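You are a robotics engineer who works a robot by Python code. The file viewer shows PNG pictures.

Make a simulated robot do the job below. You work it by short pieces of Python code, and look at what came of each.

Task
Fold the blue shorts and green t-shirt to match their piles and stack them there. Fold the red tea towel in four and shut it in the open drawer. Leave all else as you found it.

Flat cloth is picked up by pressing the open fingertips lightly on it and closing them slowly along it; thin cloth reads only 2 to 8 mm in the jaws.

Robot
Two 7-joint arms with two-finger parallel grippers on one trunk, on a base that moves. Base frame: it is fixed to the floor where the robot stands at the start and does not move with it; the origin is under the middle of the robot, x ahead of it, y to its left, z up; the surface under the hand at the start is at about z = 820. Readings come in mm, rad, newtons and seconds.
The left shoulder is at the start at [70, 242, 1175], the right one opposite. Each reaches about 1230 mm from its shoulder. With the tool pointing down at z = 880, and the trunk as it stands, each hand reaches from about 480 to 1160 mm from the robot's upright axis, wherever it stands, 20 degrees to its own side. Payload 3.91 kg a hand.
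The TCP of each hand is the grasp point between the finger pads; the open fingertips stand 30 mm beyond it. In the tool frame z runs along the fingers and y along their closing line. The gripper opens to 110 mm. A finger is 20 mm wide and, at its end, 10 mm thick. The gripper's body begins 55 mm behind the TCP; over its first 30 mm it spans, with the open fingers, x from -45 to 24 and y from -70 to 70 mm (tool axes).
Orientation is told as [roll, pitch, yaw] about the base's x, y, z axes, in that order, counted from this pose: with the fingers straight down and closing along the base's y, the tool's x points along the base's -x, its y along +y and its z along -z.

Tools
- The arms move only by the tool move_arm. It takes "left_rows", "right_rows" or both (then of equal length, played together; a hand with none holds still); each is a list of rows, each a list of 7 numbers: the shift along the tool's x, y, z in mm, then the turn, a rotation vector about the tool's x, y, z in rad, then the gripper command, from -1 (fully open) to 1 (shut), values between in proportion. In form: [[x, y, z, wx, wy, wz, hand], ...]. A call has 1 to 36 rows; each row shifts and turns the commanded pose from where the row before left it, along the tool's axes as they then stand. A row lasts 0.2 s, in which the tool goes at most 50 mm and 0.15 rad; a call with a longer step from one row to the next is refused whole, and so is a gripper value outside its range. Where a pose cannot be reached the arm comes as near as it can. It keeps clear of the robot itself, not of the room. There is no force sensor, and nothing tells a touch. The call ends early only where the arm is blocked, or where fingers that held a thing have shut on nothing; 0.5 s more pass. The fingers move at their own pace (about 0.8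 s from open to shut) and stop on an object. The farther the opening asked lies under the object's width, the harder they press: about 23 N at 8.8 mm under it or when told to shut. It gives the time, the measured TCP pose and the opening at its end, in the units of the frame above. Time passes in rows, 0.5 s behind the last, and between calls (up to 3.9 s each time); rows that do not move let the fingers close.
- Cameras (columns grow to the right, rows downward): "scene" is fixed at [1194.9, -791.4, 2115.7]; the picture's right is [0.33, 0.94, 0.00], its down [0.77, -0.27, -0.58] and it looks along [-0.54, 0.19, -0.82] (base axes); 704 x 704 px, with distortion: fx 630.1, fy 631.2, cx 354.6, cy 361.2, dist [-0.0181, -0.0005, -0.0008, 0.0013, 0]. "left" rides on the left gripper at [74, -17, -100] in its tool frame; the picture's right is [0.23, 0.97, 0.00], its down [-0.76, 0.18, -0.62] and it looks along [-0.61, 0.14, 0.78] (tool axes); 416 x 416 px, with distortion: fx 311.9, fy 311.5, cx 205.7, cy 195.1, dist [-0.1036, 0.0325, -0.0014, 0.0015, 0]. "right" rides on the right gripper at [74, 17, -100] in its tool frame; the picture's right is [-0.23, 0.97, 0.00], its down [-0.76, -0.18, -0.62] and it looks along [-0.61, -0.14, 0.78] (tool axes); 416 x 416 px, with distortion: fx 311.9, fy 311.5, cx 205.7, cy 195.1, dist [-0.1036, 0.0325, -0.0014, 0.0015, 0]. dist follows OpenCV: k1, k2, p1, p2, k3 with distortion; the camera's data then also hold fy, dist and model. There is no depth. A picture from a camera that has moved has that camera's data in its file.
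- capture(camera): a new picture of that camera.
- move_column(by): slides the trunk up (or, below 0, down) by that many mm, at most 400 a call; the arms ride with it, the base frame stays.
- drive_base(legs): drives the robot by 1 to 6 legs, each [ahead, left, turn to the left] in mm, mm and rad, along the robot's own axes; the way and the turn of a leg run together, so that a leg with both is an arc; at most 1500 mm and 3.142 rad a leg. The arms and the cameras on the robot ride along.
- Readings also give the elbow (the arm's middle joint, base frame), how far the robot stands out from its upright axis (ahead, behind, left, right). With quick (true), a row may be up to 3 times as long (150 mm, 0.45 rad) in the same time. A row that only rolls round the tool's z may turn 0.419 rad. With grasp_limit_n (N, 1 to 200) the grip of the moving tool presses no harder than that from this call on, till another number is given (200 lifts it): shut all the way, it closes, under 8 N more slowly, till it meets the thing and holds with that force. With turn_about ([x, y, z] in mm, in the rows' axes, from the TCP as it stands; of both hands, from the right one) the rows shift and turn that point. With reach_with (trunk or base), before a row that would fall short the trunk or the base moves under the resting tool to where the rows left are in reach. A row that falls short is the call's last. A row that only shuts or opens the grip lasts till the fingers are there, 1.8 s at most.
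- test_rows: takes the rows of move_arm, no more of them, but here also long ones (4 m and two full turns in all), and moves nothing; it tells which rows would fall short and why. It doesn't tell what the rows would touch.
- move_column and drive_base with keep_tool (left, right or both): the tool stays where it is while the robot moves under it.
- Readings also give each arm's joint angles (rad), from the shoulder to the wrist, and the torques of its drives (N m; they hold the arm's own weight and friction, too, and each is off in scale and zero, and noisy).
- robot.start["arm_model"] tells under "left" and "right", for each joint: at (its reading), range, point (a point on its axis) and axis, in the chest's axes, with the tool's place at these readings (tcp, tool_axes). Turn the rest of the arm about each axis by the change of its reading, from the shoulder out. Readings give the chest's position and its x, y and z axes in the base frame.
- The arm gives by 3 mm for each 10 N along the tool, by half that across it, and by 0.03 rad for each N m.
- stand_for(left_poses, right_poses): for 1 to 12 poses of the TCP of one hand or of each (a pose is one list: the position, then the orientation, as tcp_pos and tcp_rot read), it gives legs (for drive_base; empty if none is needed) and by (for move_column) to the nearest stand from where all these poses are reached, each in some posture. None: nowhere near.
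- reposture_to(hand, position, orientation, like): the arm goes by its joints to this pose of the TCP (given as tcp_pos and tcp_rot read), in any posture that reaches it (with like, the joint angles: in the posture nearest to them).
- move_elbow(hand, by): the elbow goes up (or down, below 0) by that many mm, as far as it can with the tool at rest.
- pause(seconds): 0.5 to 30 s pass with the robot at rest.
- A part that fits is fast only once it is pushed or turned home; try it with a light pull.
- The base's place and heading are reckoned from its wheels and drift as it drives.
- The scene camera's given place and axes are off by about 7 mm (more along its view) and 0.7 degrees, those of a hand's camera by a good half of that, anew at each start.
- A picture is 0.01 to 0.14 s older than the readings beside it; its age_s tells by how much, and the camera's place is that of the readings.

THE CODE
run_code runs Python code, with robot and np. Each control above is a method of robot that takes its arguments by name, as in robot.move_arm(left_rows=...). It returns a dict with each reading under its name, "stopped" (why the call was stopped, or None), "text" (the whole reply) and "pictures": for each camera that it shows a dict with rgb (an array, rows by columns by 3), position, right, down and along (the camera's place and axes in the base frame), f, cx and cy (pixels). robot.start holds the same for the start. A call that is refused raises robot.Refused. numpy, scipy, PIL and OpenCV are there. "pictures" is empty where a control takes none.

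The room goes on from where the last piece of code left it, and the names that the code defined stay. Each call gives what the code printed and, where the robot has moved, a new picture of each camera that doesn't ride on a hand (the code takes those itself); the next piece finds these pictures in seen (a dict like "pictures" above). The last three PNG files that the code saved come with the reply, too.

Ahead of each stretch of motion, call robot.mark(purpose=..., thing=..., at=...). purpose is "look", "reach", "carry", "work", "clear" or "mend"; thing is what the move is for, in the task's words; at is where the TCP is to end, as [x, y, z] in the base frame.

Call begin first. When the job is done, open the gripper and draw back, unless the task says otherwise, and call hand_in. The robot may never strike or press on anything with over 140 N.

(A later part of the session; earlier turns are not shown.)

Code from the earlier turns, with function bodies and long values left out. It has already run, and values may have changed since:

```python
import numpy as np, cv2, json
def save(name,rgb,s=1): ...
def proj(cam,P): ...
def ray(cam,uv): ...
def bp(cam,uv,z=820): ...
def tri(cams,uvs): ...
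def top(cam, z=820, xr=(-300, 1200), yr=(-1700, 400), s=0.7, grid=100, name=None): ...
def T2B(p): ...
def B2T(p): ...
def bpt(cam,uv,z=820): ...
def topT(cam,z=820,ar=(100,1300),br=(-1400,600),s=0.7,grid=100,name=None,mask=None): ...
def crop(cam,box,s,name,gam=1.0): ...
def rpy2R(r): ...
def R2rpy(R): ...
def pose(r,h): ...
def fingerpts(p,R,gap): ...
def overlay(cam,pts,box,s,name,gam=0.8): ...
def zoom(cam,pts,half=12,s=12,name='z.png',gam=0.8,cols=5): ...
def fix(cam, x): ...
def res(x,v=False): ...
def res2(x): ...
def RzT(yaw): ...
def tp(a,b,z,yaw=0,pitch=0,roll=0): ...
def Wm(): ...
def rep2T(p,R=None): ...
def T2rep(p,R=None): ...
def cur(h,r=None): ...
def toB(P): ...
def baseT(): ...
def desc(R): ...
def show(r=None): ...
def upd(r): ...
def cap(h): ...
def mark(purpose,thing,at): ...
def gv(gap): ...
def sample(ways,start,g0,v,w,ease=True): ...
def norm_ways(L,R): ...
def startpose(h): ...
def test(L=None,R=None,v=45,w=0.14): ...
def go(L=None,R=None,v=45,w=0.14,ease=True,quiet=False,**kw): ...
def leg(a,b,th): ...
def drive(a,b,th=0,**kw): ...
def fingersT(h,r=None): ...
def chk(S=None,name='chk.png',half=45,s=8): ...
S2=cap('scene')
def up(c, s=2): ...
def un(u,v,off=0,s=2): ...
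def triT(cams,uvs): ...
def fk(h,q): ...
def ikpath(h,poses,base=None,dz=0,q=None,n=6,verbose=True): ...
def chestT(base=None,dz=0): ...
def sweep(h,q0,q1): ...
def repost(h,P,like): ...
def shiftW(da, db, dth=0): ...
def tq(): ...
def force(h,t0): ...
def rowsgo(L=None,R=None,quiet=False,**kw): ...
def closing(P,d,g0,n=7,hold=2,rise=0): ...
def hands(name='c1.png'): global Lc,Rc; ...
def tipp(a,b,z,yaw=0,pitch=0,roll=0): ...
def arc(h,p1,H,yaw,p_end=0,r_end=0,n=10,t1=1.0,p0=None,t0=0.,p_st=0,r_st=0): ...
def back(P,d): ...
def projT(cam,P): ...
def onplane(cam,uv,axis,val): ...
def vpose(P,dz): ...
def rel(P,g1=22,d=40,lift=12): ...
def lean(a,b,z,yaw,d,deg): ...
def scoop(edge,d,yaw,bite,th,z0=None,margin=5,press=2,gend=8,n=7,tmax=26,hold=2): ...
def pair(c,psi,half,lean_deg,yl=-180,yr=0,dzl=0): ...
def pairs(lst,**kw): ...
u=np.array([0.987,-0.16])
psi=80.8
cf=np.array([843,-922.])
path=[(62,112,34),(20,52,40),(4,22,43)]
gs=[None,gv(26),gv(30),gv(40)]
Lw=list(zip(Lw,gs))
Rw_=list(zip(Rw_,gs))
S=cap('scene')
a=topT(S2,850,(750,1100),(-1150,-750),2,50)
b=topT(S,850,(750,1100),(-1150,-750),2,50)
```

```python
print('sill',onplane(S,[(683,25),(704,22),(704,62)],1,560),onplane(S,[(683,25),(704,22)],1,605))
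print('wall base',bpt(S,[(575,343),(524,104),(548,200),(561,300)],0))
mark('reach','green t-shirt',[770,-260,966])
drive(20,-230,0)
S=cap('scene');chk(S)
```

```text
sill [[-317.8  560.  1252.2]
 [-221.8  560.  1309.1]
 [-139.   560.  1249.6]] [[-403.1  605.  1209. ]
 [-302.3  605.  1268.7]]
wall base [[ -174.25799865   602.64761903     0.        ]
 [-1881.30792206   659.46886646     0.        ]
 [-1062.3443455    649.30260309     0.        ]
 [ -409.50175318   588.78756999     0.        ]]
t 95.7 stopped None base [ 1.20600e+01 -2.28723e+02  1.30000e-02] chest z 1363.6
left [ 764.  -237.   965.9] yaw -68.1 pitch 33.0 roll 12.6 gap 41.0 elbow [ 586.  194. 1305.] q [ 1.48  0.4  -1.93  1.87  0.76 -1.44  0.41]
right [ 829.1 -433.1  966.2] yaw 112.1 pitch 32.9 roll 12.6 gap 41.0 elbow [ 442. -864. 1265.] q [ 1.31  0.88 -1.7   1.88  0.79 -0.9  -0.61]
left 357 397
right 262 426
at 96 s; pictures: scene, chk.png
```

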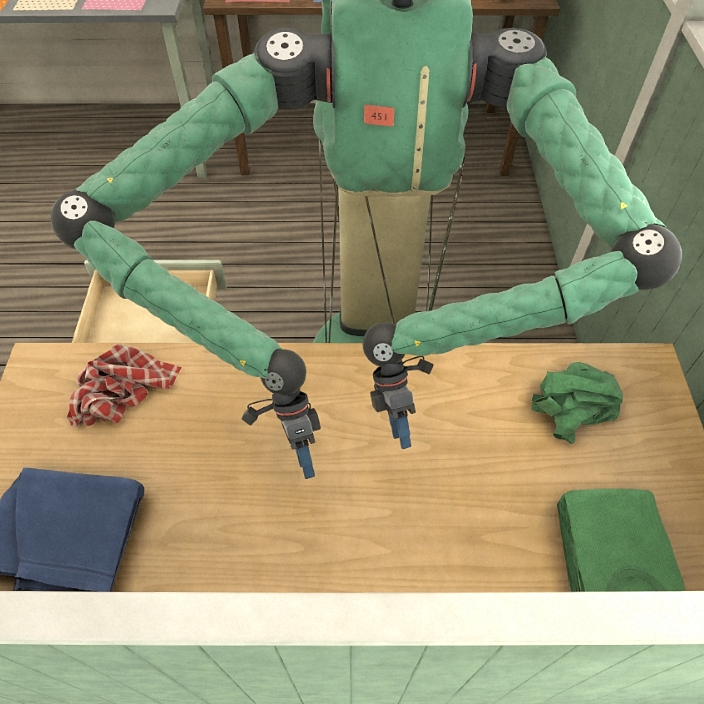

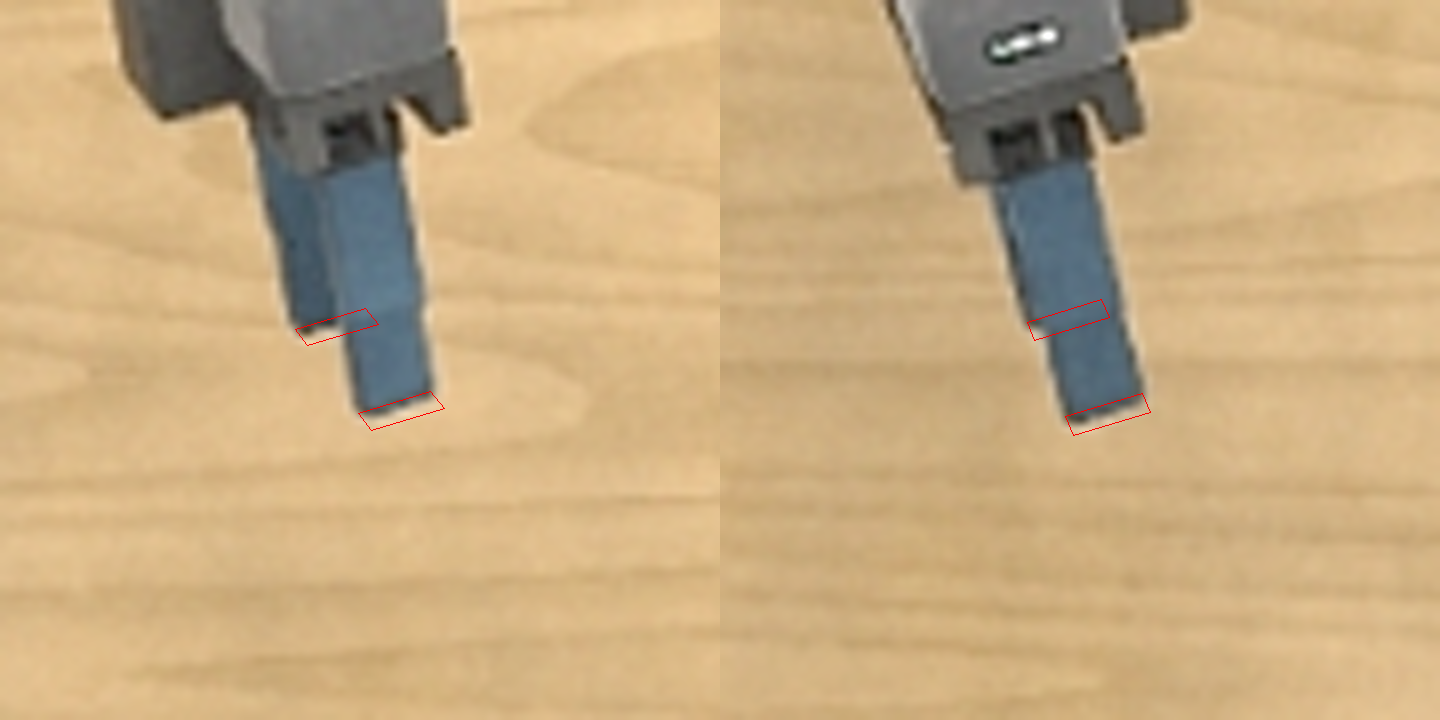

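```python
Lw=[(tp(815,150,1100,-5,10),-1.)];Rw_=[(tp(620,0,1040,85,0,17),-1.)]
t=test(Lw,Rw_)
if 'every row' in t:
    mark('look','green pile and green t-shirt',Lw[0][0][0]);go(Lw,Rw_);Lg,Rh=hands();Sg=cap('scene')
    a=topT(Lg,875,(780,1180),(20,400),2,50);b=topT(S2,875,(780,1180),(20,400),2,50);save('top.png',np.hstack([a,b]))
    save('c2.png',up(Rh,4)[550:,:])
```

```text
12 rows: every row is in reach
t 98.5 stopped None base [ 1.20660e+01 -2.29039e+02  1.10000e-02] chest z 1363.1
left [ 815.7  151.  1099.6] yaw -5.2 pitch 10.2 roll -0.1 gap 109.8 elbow [ 382.  461. 1339.] q [ 1.49  1.03 -1.6   1.8   1.38 -1.35  0.69]
right [ 620.4    1.1 1039.9] yaw 84.8 pitch -0.1 roll 17.1 gap 110.0 elbow [ 594. -560. 1208.] q [ 1.27  0.24 -1.52  1.86  1.26 -1.33  0.13]
 err left [ 0.7  1.  -0.4]
 err right [ 0.4  1.1 -0.1]
at 98 s; pictures: scene, c1.png, top.png, c2.png
```

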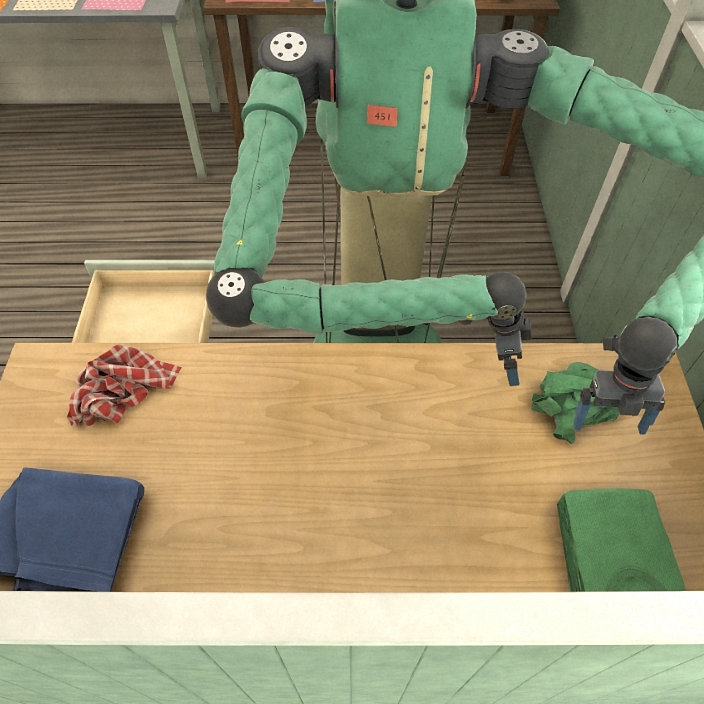

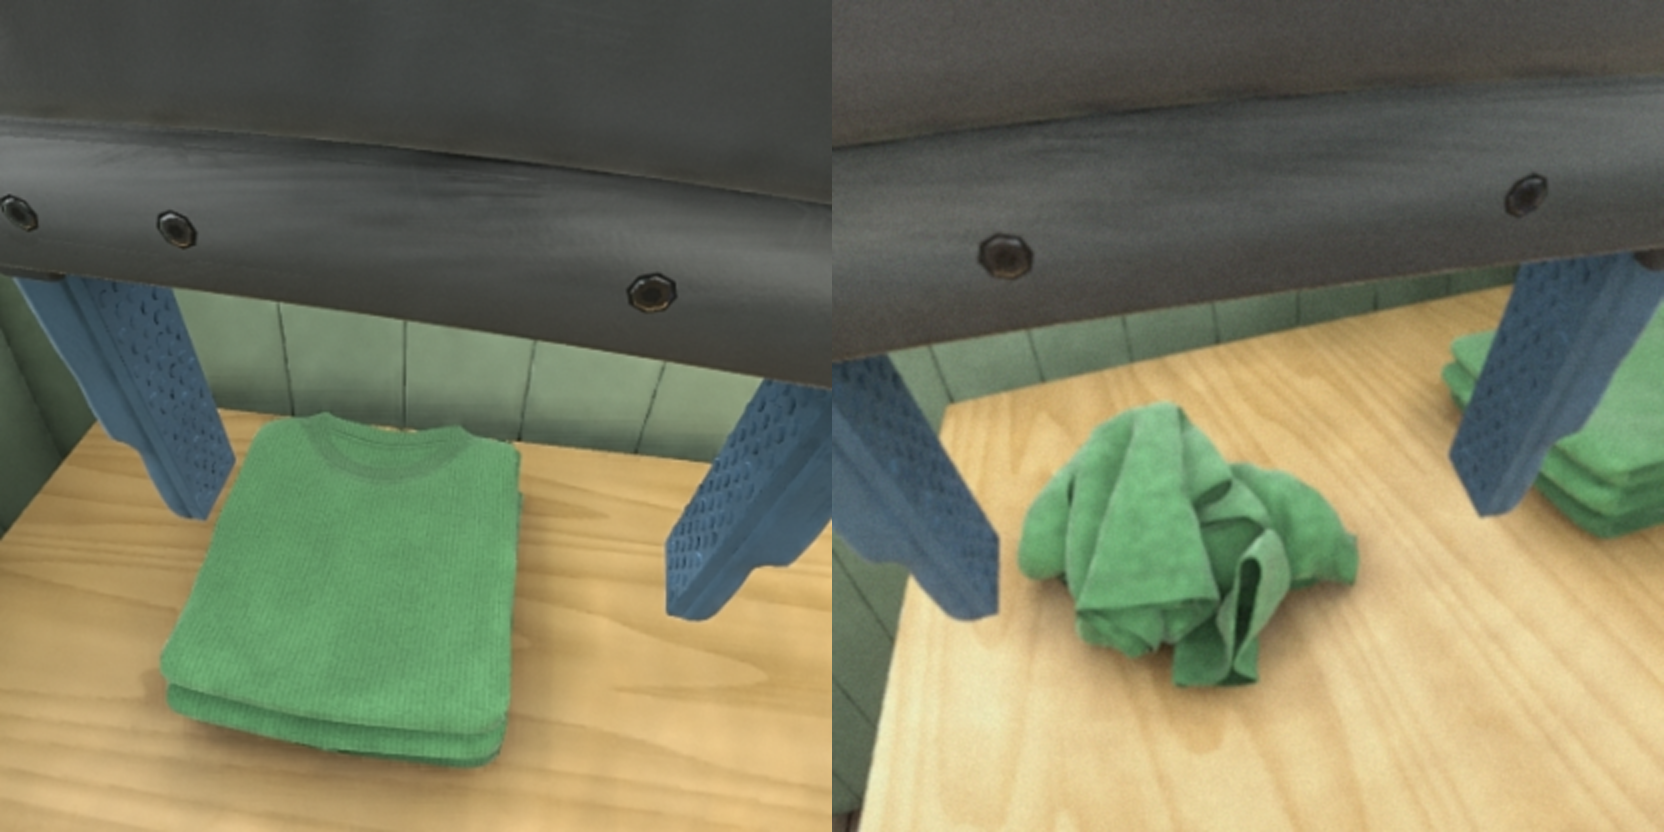

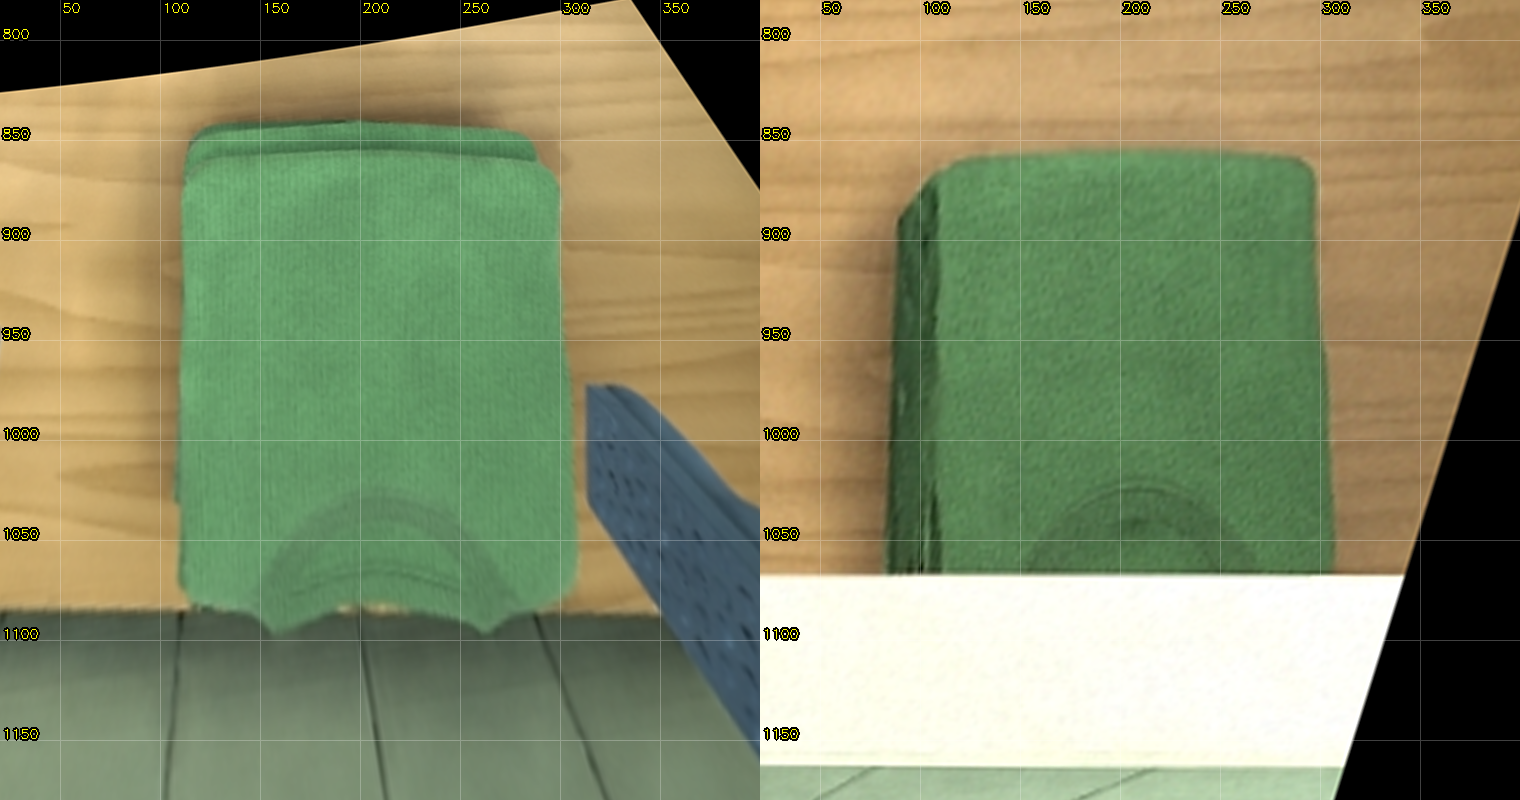

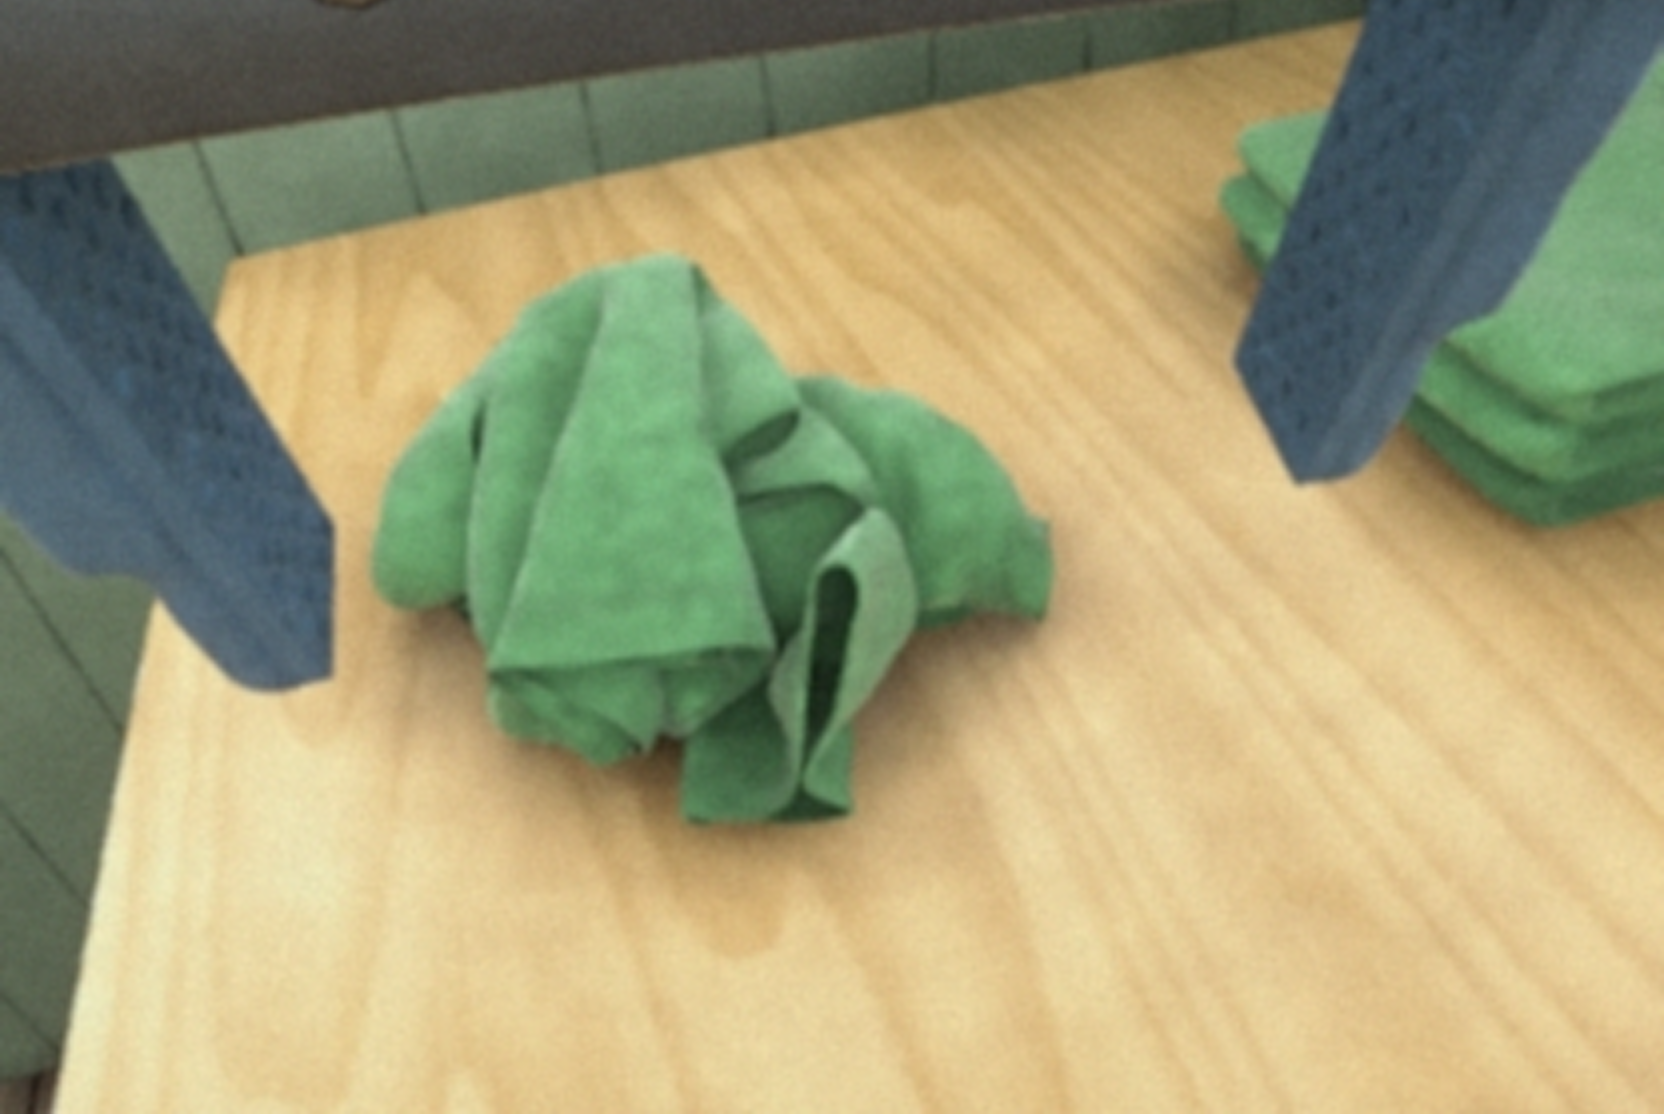

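```python
Lw=[tp(790,185,1010,-150,-8,-4)]
ikpath('left',Lw)
t=test(Lw,None)
if 'every row' in t:
    mark('reach','green t-shirt',Lw[0][0]);go(Lw,None);Lh=cap('left');save('c2.png',up(Lh,4)[550:,:])
```

```text
left [ 790.  185. 1010.] err 0.0 0.00 q [ 1.42  0.99 -1.66  1.62  1.61 -1.43 -2.01] elb [ 402.  458. 1305.] sw 772
20 rows: every row is in reach
t 103.0 stopped None base [ 1.21610e+01 -2.29006e+02  1.10000e-02] chest z 1363.9
left [ 790.5  186.1 1008.7] yaw -149.8 pitch -7.8 roll -4.2 gap 109.8 elbow [ 389.  455. 1312.] q [ 1.41  1.01 -1.65  1.64  1.6  -1.43 -2.01]
right [ 620.5    1.1 1039.7] yaw 84.9 pitch -0.0 roll 17.1 gap 110.0 elbow [ 594. -559. 1208.] q [ 1.27  0.24 -1.52  1.86  1.26 -1.33  0.13]
 err left [ 0.5  1.1 -1.3]
at 103 s; pictures: scene, c2.png
```

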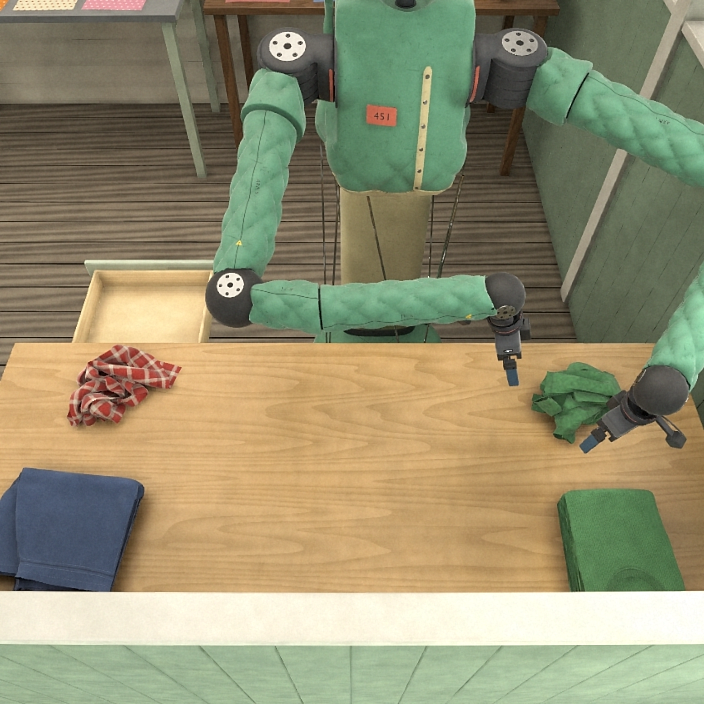

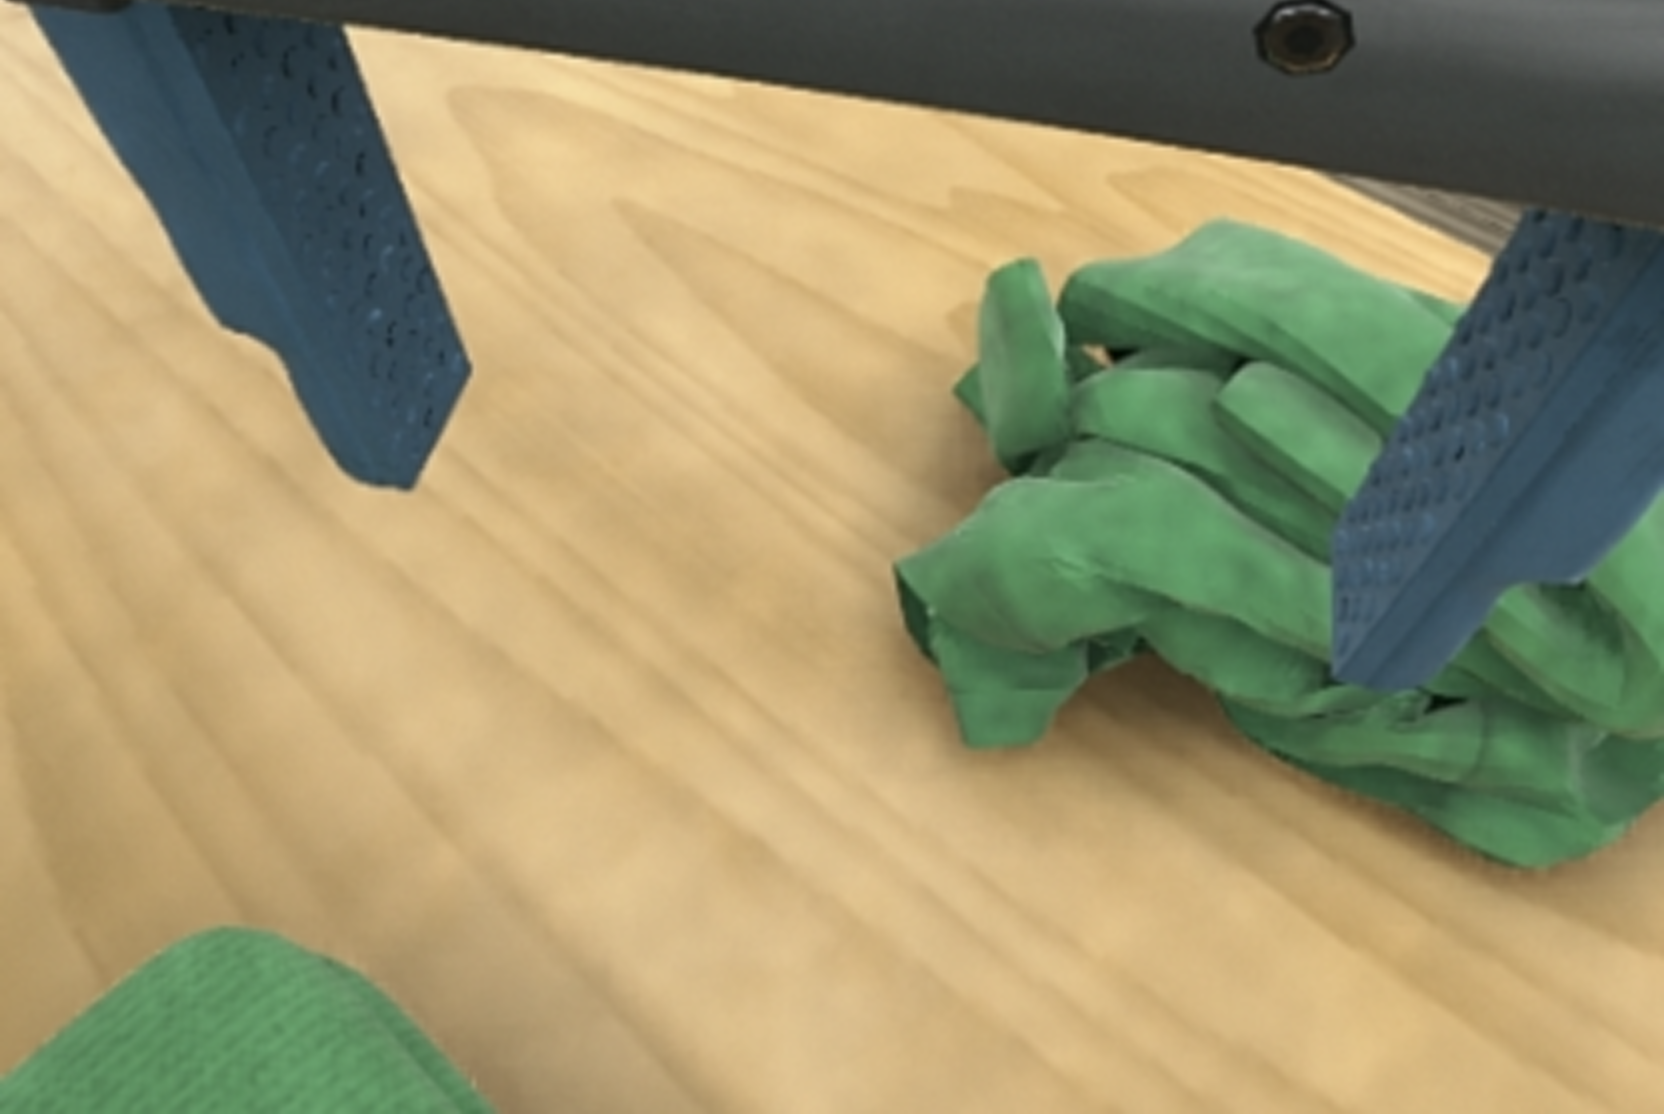

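```python
def u4(u,v): return un(u,v+550,0,4)
def sc(u,v): return (520+(u+0.5)/10-0.5,350+(v+0.5)/10-0.5)
S=cap('scene')
print('fin top at cuff',triT([S,Rh,Lh],[sc(282,460),u4(835,562),u4(1020,260)]))
print('fin top back',triT([S,Rh],[sc(420,595),u4(876,510)]))
print('fin base near',triT([S,Rh],[sc(135,440),u4(688,822)]))
print('fin base far',triT([S,Rh,Lh],[sc(113,592),u4(850,812),u4(953,390)]))
print('sleeve2 cuff -b',triT([S,Rh,Lh],[sc(330,835),u4(1045,620),u4(893,565)]))
print('sleeve2 cuff +b',triT([S,Lh],[sc(520,938),u4(968,745)]))
print('sleeve2 mid',triT([S,Lh],[sc(425,865),u4(932,610)]))
print('band corner',triT([S,Rh],[sc(275,213),u4(490,668)]))
print('band corner2',triT([S,Rh],[sc(250,440),u4(775,655)]))
print('armhole',triT([S,Lh],[sc(555,810),u4(1060,570)]))
a=topT(Lh,845,(560,780),(40,260),3.4,20);b=topT(Rh,845,(560,780),(40,260),3.4,20);save('top.png',np.hstack([a,b]))
topT(S,850,(480,780),(40,340),3.4,20,name='c1.png');
```

```text
fin top at cuff (array([640.7, 112.1, 895.1]), array([3.8, 2.3, 2.7]))
fin top back (array([662.3, 142.5, 878.7]), array([0.9, 0.9]))
fin base near (array([593.7,  98.6, 834.7]), array([0.2, 0.2]))
fin base far (array([632.6,  91.7, 825.3]), array([3.1, 2. , 1.9]))
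sleeve2 cuff -b (array([702.5, 126.5, 835.2]), array([1.5, 1.3, 1.3]))
sleeve2 cuff +b (array([721. , 170. , 820.4]), array([0.6, 0.6]))
sleeve2 mid (array([709.3, 145.3, 838. ]), array([1.2, 1.2]))
band corner (array([557. , 127.8, 877.4]), array([0.1, 0.1]))
band corner2 (array([622.9, 108.2, 878.4]), array([2.2, 2.2]))
armhole (array([703.6, 169.6, 865.5]), array([6.9, 6.9]))
at 103 s; pictures: top.png, c1.png
```

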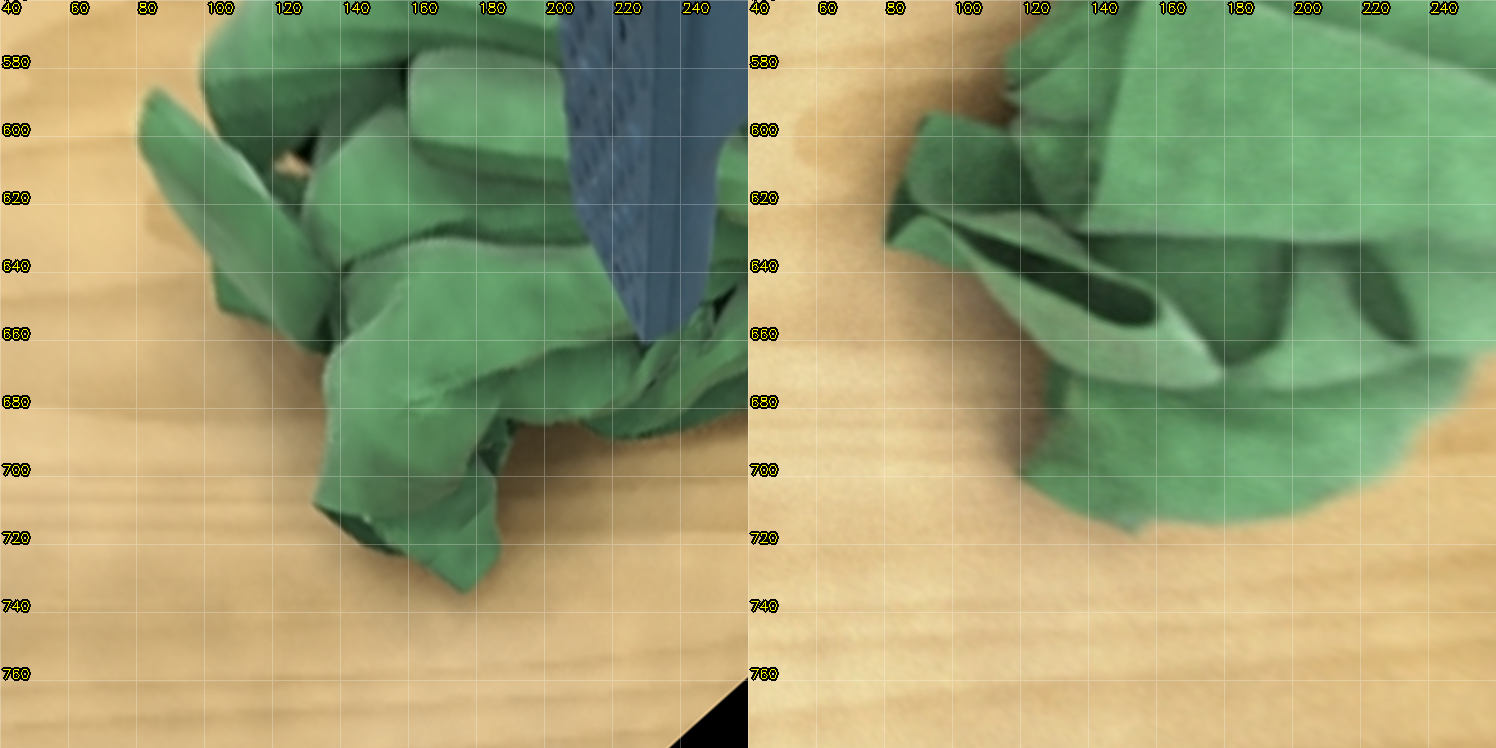

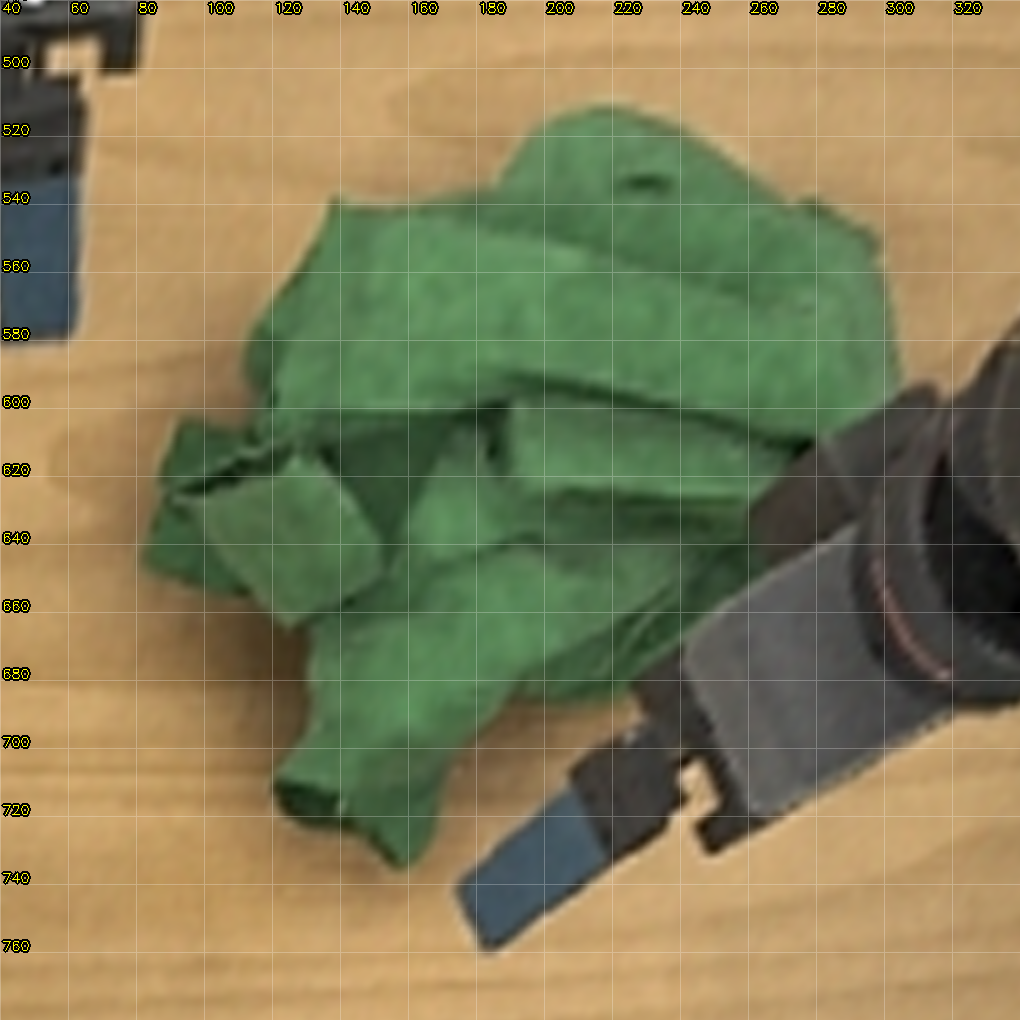

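```python
dR=(0.57,0.82);dL=(-0.99,0.14)
Pr=lean(641,112,870,55,dR,35);Pl=lean(700,153,823,-188,dL,25)
Lw=[(back(Pl,70),gv(68)),(back(Pl,40),gv(68))];Rw_=[(back(Pr,85),gv(30)),(back(Pr,50),gv(30))]
t=test(Lw+[Pl],Rw_+[Pr])
if 'every row' in t:
    mark('reach','green t-shirt',Pr[0]);go(Lw,Rw_,v=[40,25]);hands()
    print(triT([Rh,Rc],[u4(835,562),un(1250,600,832)]))
```

```text
8 rows: every row is in reach
t 105.2 stopped None base [ 1.20660e+01 -2.29039e+02  1.10000e-02] chest z 1363.9
left [729.5 149.5 885.3] yaw 171.4 pitch -24.7 roll 3.5 gap 67.8 elbow [ 431.  413. 1264.] q [ 1.32  0.89 -1.77  1.57  1.63 -1.54 -2.6 ]
right [615.8  75.  935.5] yaw 60.0 pitch 19.2 roll 29.6 gap 30.0 elbow [ 547. -518. 1090.] q [ 1.04  0.16 -1.56  1.82  0.63 -1.16  0.76]
 err left [ 0.3  0.7 -1.1]
 err right [ 1.   0.6 -0. ]
(array([647.6, 122.4, 875. ]), array([7.8, 7.8]))
at 105 s; pictures: scene, c1.png
```

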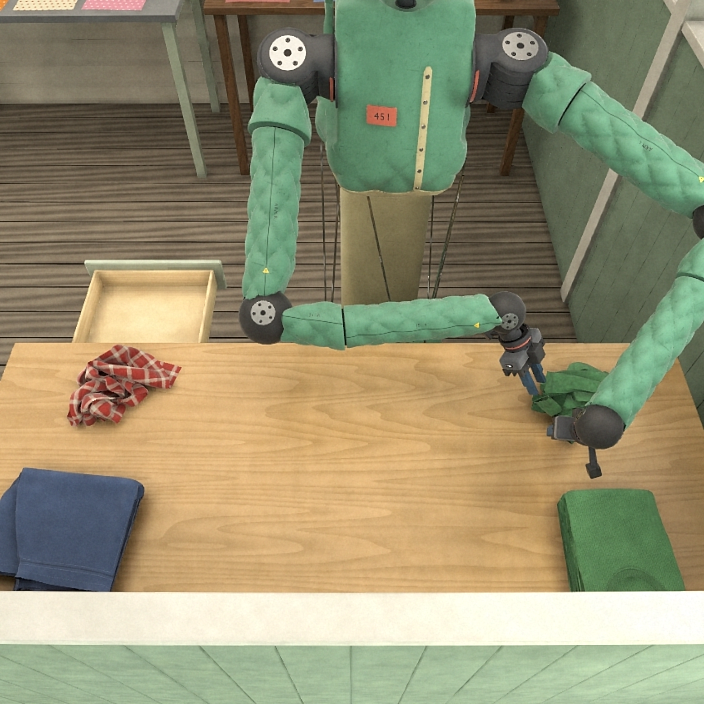

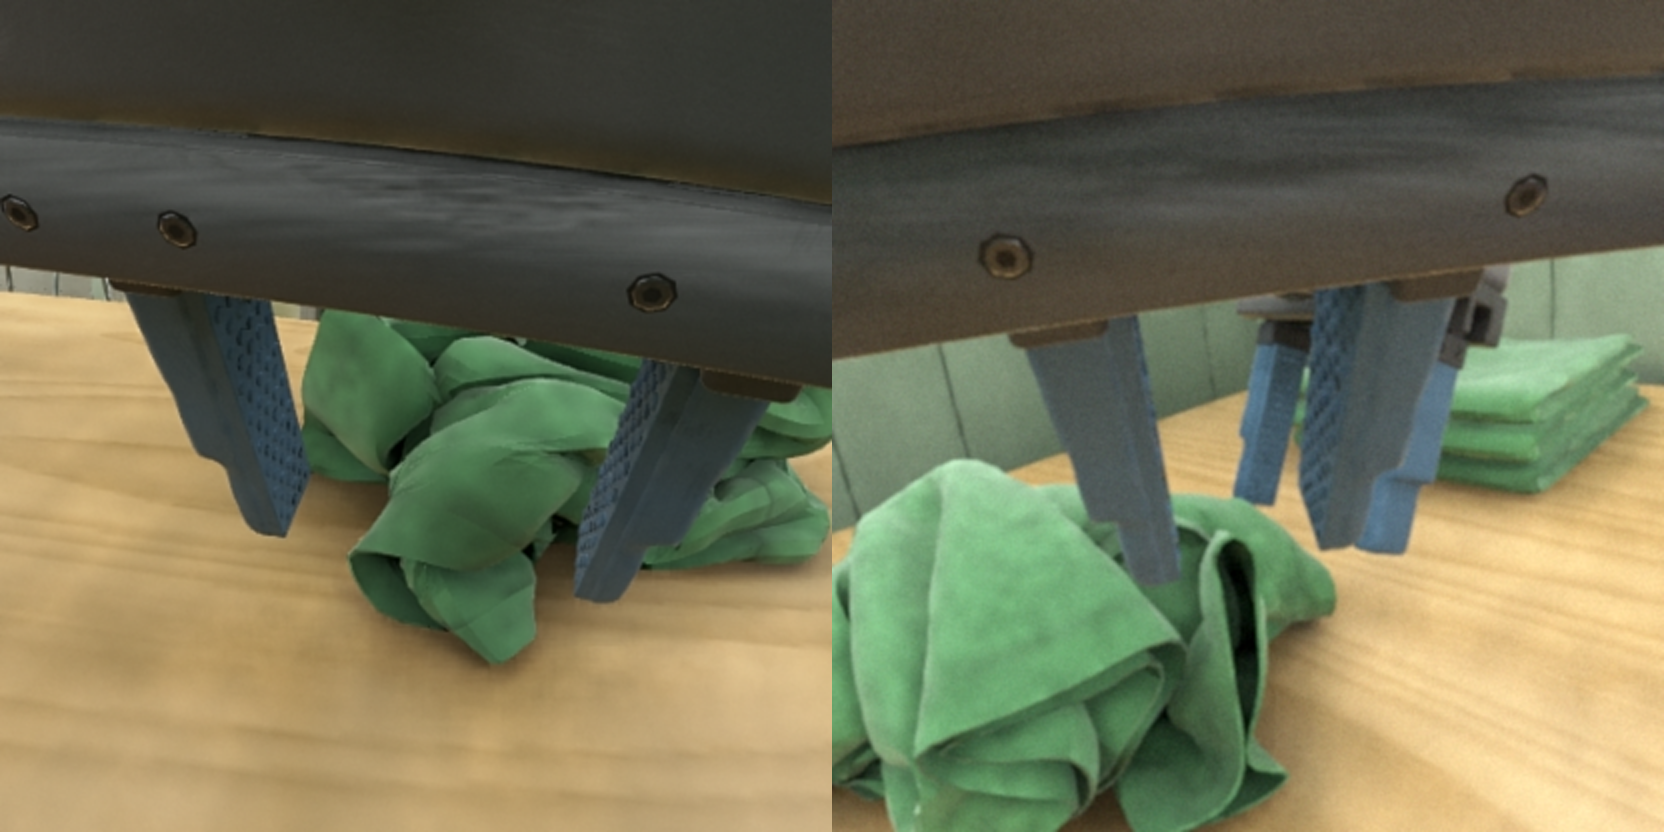

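```python
Pl=lean(703,153,824.5,-188,dL,25);Pr=lean(642,113,869,55,dR,35)
go([Pl],[Pr],v=18,quiet=True)
rowsgo(closing(Pl,(0,0,0),gv(68),n=6),closing(Pr,(0,0,0),gv(30),n=6));hands();
```

```text
t 109.9 stopped None base [ 1.21610e+01 -2.29006e+02  1.10000e-02] chest z 1363.5
left [716.6 152.2 851.5] yaw 171.3 pitch -24.8 roll 3.7 gap 4.8 elbow [ 428.  411. 1248.] q [ 1.27  0.89 -1.77  1.56  1.6  -1.51 -2.6 ]
right [633.2  99.5 893.3] yaw 60.0 pitch 19.1 roll 29.8 gap 2.5 elbow [ 541. -494. 1075.] q [ 1.01  0.12 -1.58  1.7   0.61 -1.09  0.73]
at 111 s; pictures: scene, c1.png
```

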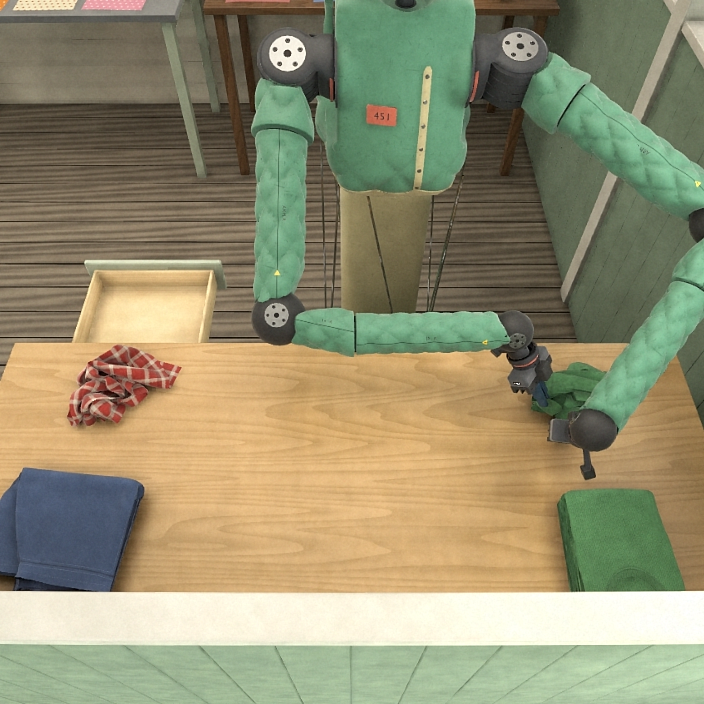

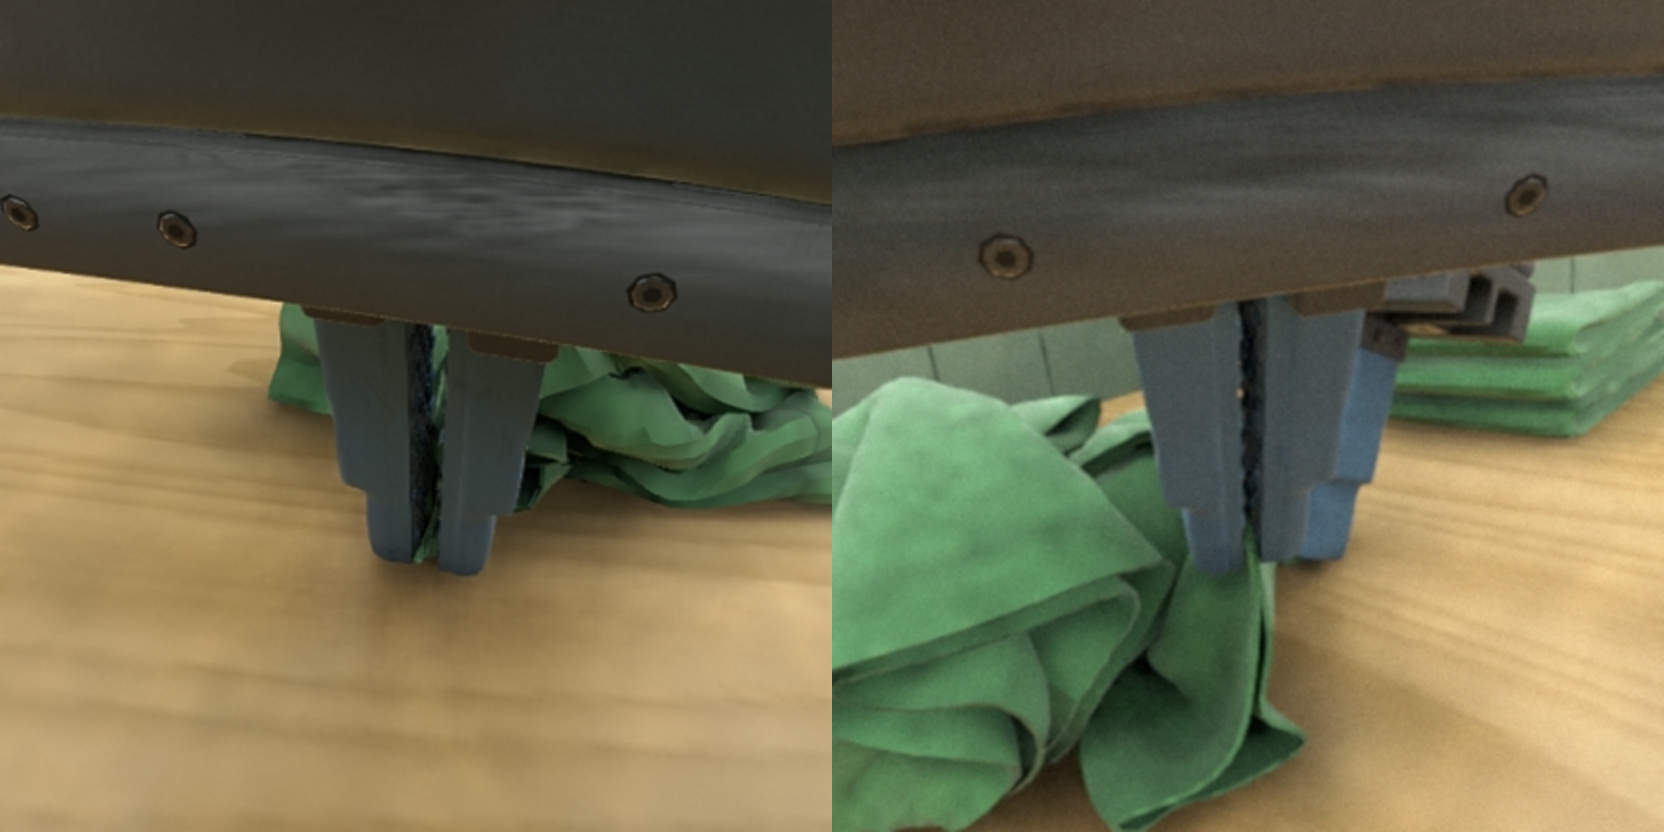

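```python
Lw=[lean(715,140,930,-170,(-0.9,-0.4),22),lean(730,70,1130,-130,(-0.5,-0.85),20),lean(740,-40,1370,-90,(0,-1),20)]
Rw_=[lean(635,40,965,62,(0.45,0.9),30),lean(685,-190,1140,78,(0.2,1),25),lean(740,-420,1370,90,(0,1),20)]
t=test(Lw,Rw_,v=42)
if 'every row' in t:
    mark('work','green t-shirt',Rw_[-1][0]);go(Lw,Rw_,v=42);hands();S=cap('scene');crop(S,(230,200,630,560),3,'c2.png',0.8)
```

```text
19 rows: every row is in reach
STOPPED clock: 119.7
left_tcp_pos: [689.0, -273.4, 1380.1]
left_tcp_rot: [0.005, -0.349, -1.958]
left_finger_gap: 0.0
left_joint angles: [1.815, 0.92, -1.496, 1.866, 1.991, -1.494, -0.635]
left_joint torques: [50.66, -0.73, 19.11, -1.57, 0.52, 0.82, 0.68]
left_elbow: [537.0, 252.0, 1453.0]
right_tcp_pos: [553.0, -644.3, 1381.4]
right_tcp_rot: [-0.002, -0.354, 1.215]
right_finger_gap: 2.5
right_joint angles: [1.576, 0.881, -1.178, 1.892, 1.866, -1.627, -0.478]
right_joint torques: [42.89, 1.85, 19.92, -1.37, 0.26, 0.31, -0.61]
right_elbow: [138.0, -973.0, 1380.0]
left joints allow a turn about the tool's z of: [2.443, -4.014]
right joints allow a turn about the tool's z of: [3.491, -2.443]
trunk travel left (down, up): [-809.0, 131.0]
robot x, y, heading: [-67.3, -225.0, -0.331]
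stands out: [790.0, 270.0, 740.0, 730.0]
chest position: [-55.9, -229.5, 1363.5]
chest axes: [[0.9445, -0.3284, -0.0101], [0.3284, 0.9445, -0.0004], [0.0097, -0.0029, 0.9999]]
stopped in row 19 (left hand): the held thing left the tool; the commanded pose is now the measured one
t 119.7 stopped stopped in row 19 (left hand): the held thing left the tool; the commanded pose is now the measured one base [ 1.20660e+01 -2.29039e+02  1.10000e-02] chest z 1363.5
left [ 740.8  -21.  1380.1] yaw -92.4 pitch -0.6 roll -20.0 gap 0.0 elbow [ 421.  423. 1453.] q [ 1.82  0.92 -1.5   1.87  1.99 -1.49 -0.64]
right [ 737.1 -416.  1381.4] yaw 89.3 pitch 0.4 roll 20.3 gap 2.5 elbow [ 456. -865. 1380.] q [ 1.58  0.88 -1.18  1.89  1.87 -1.63 -0.48]
at 122 s; pictures: scene, c1.png, c2.png
```

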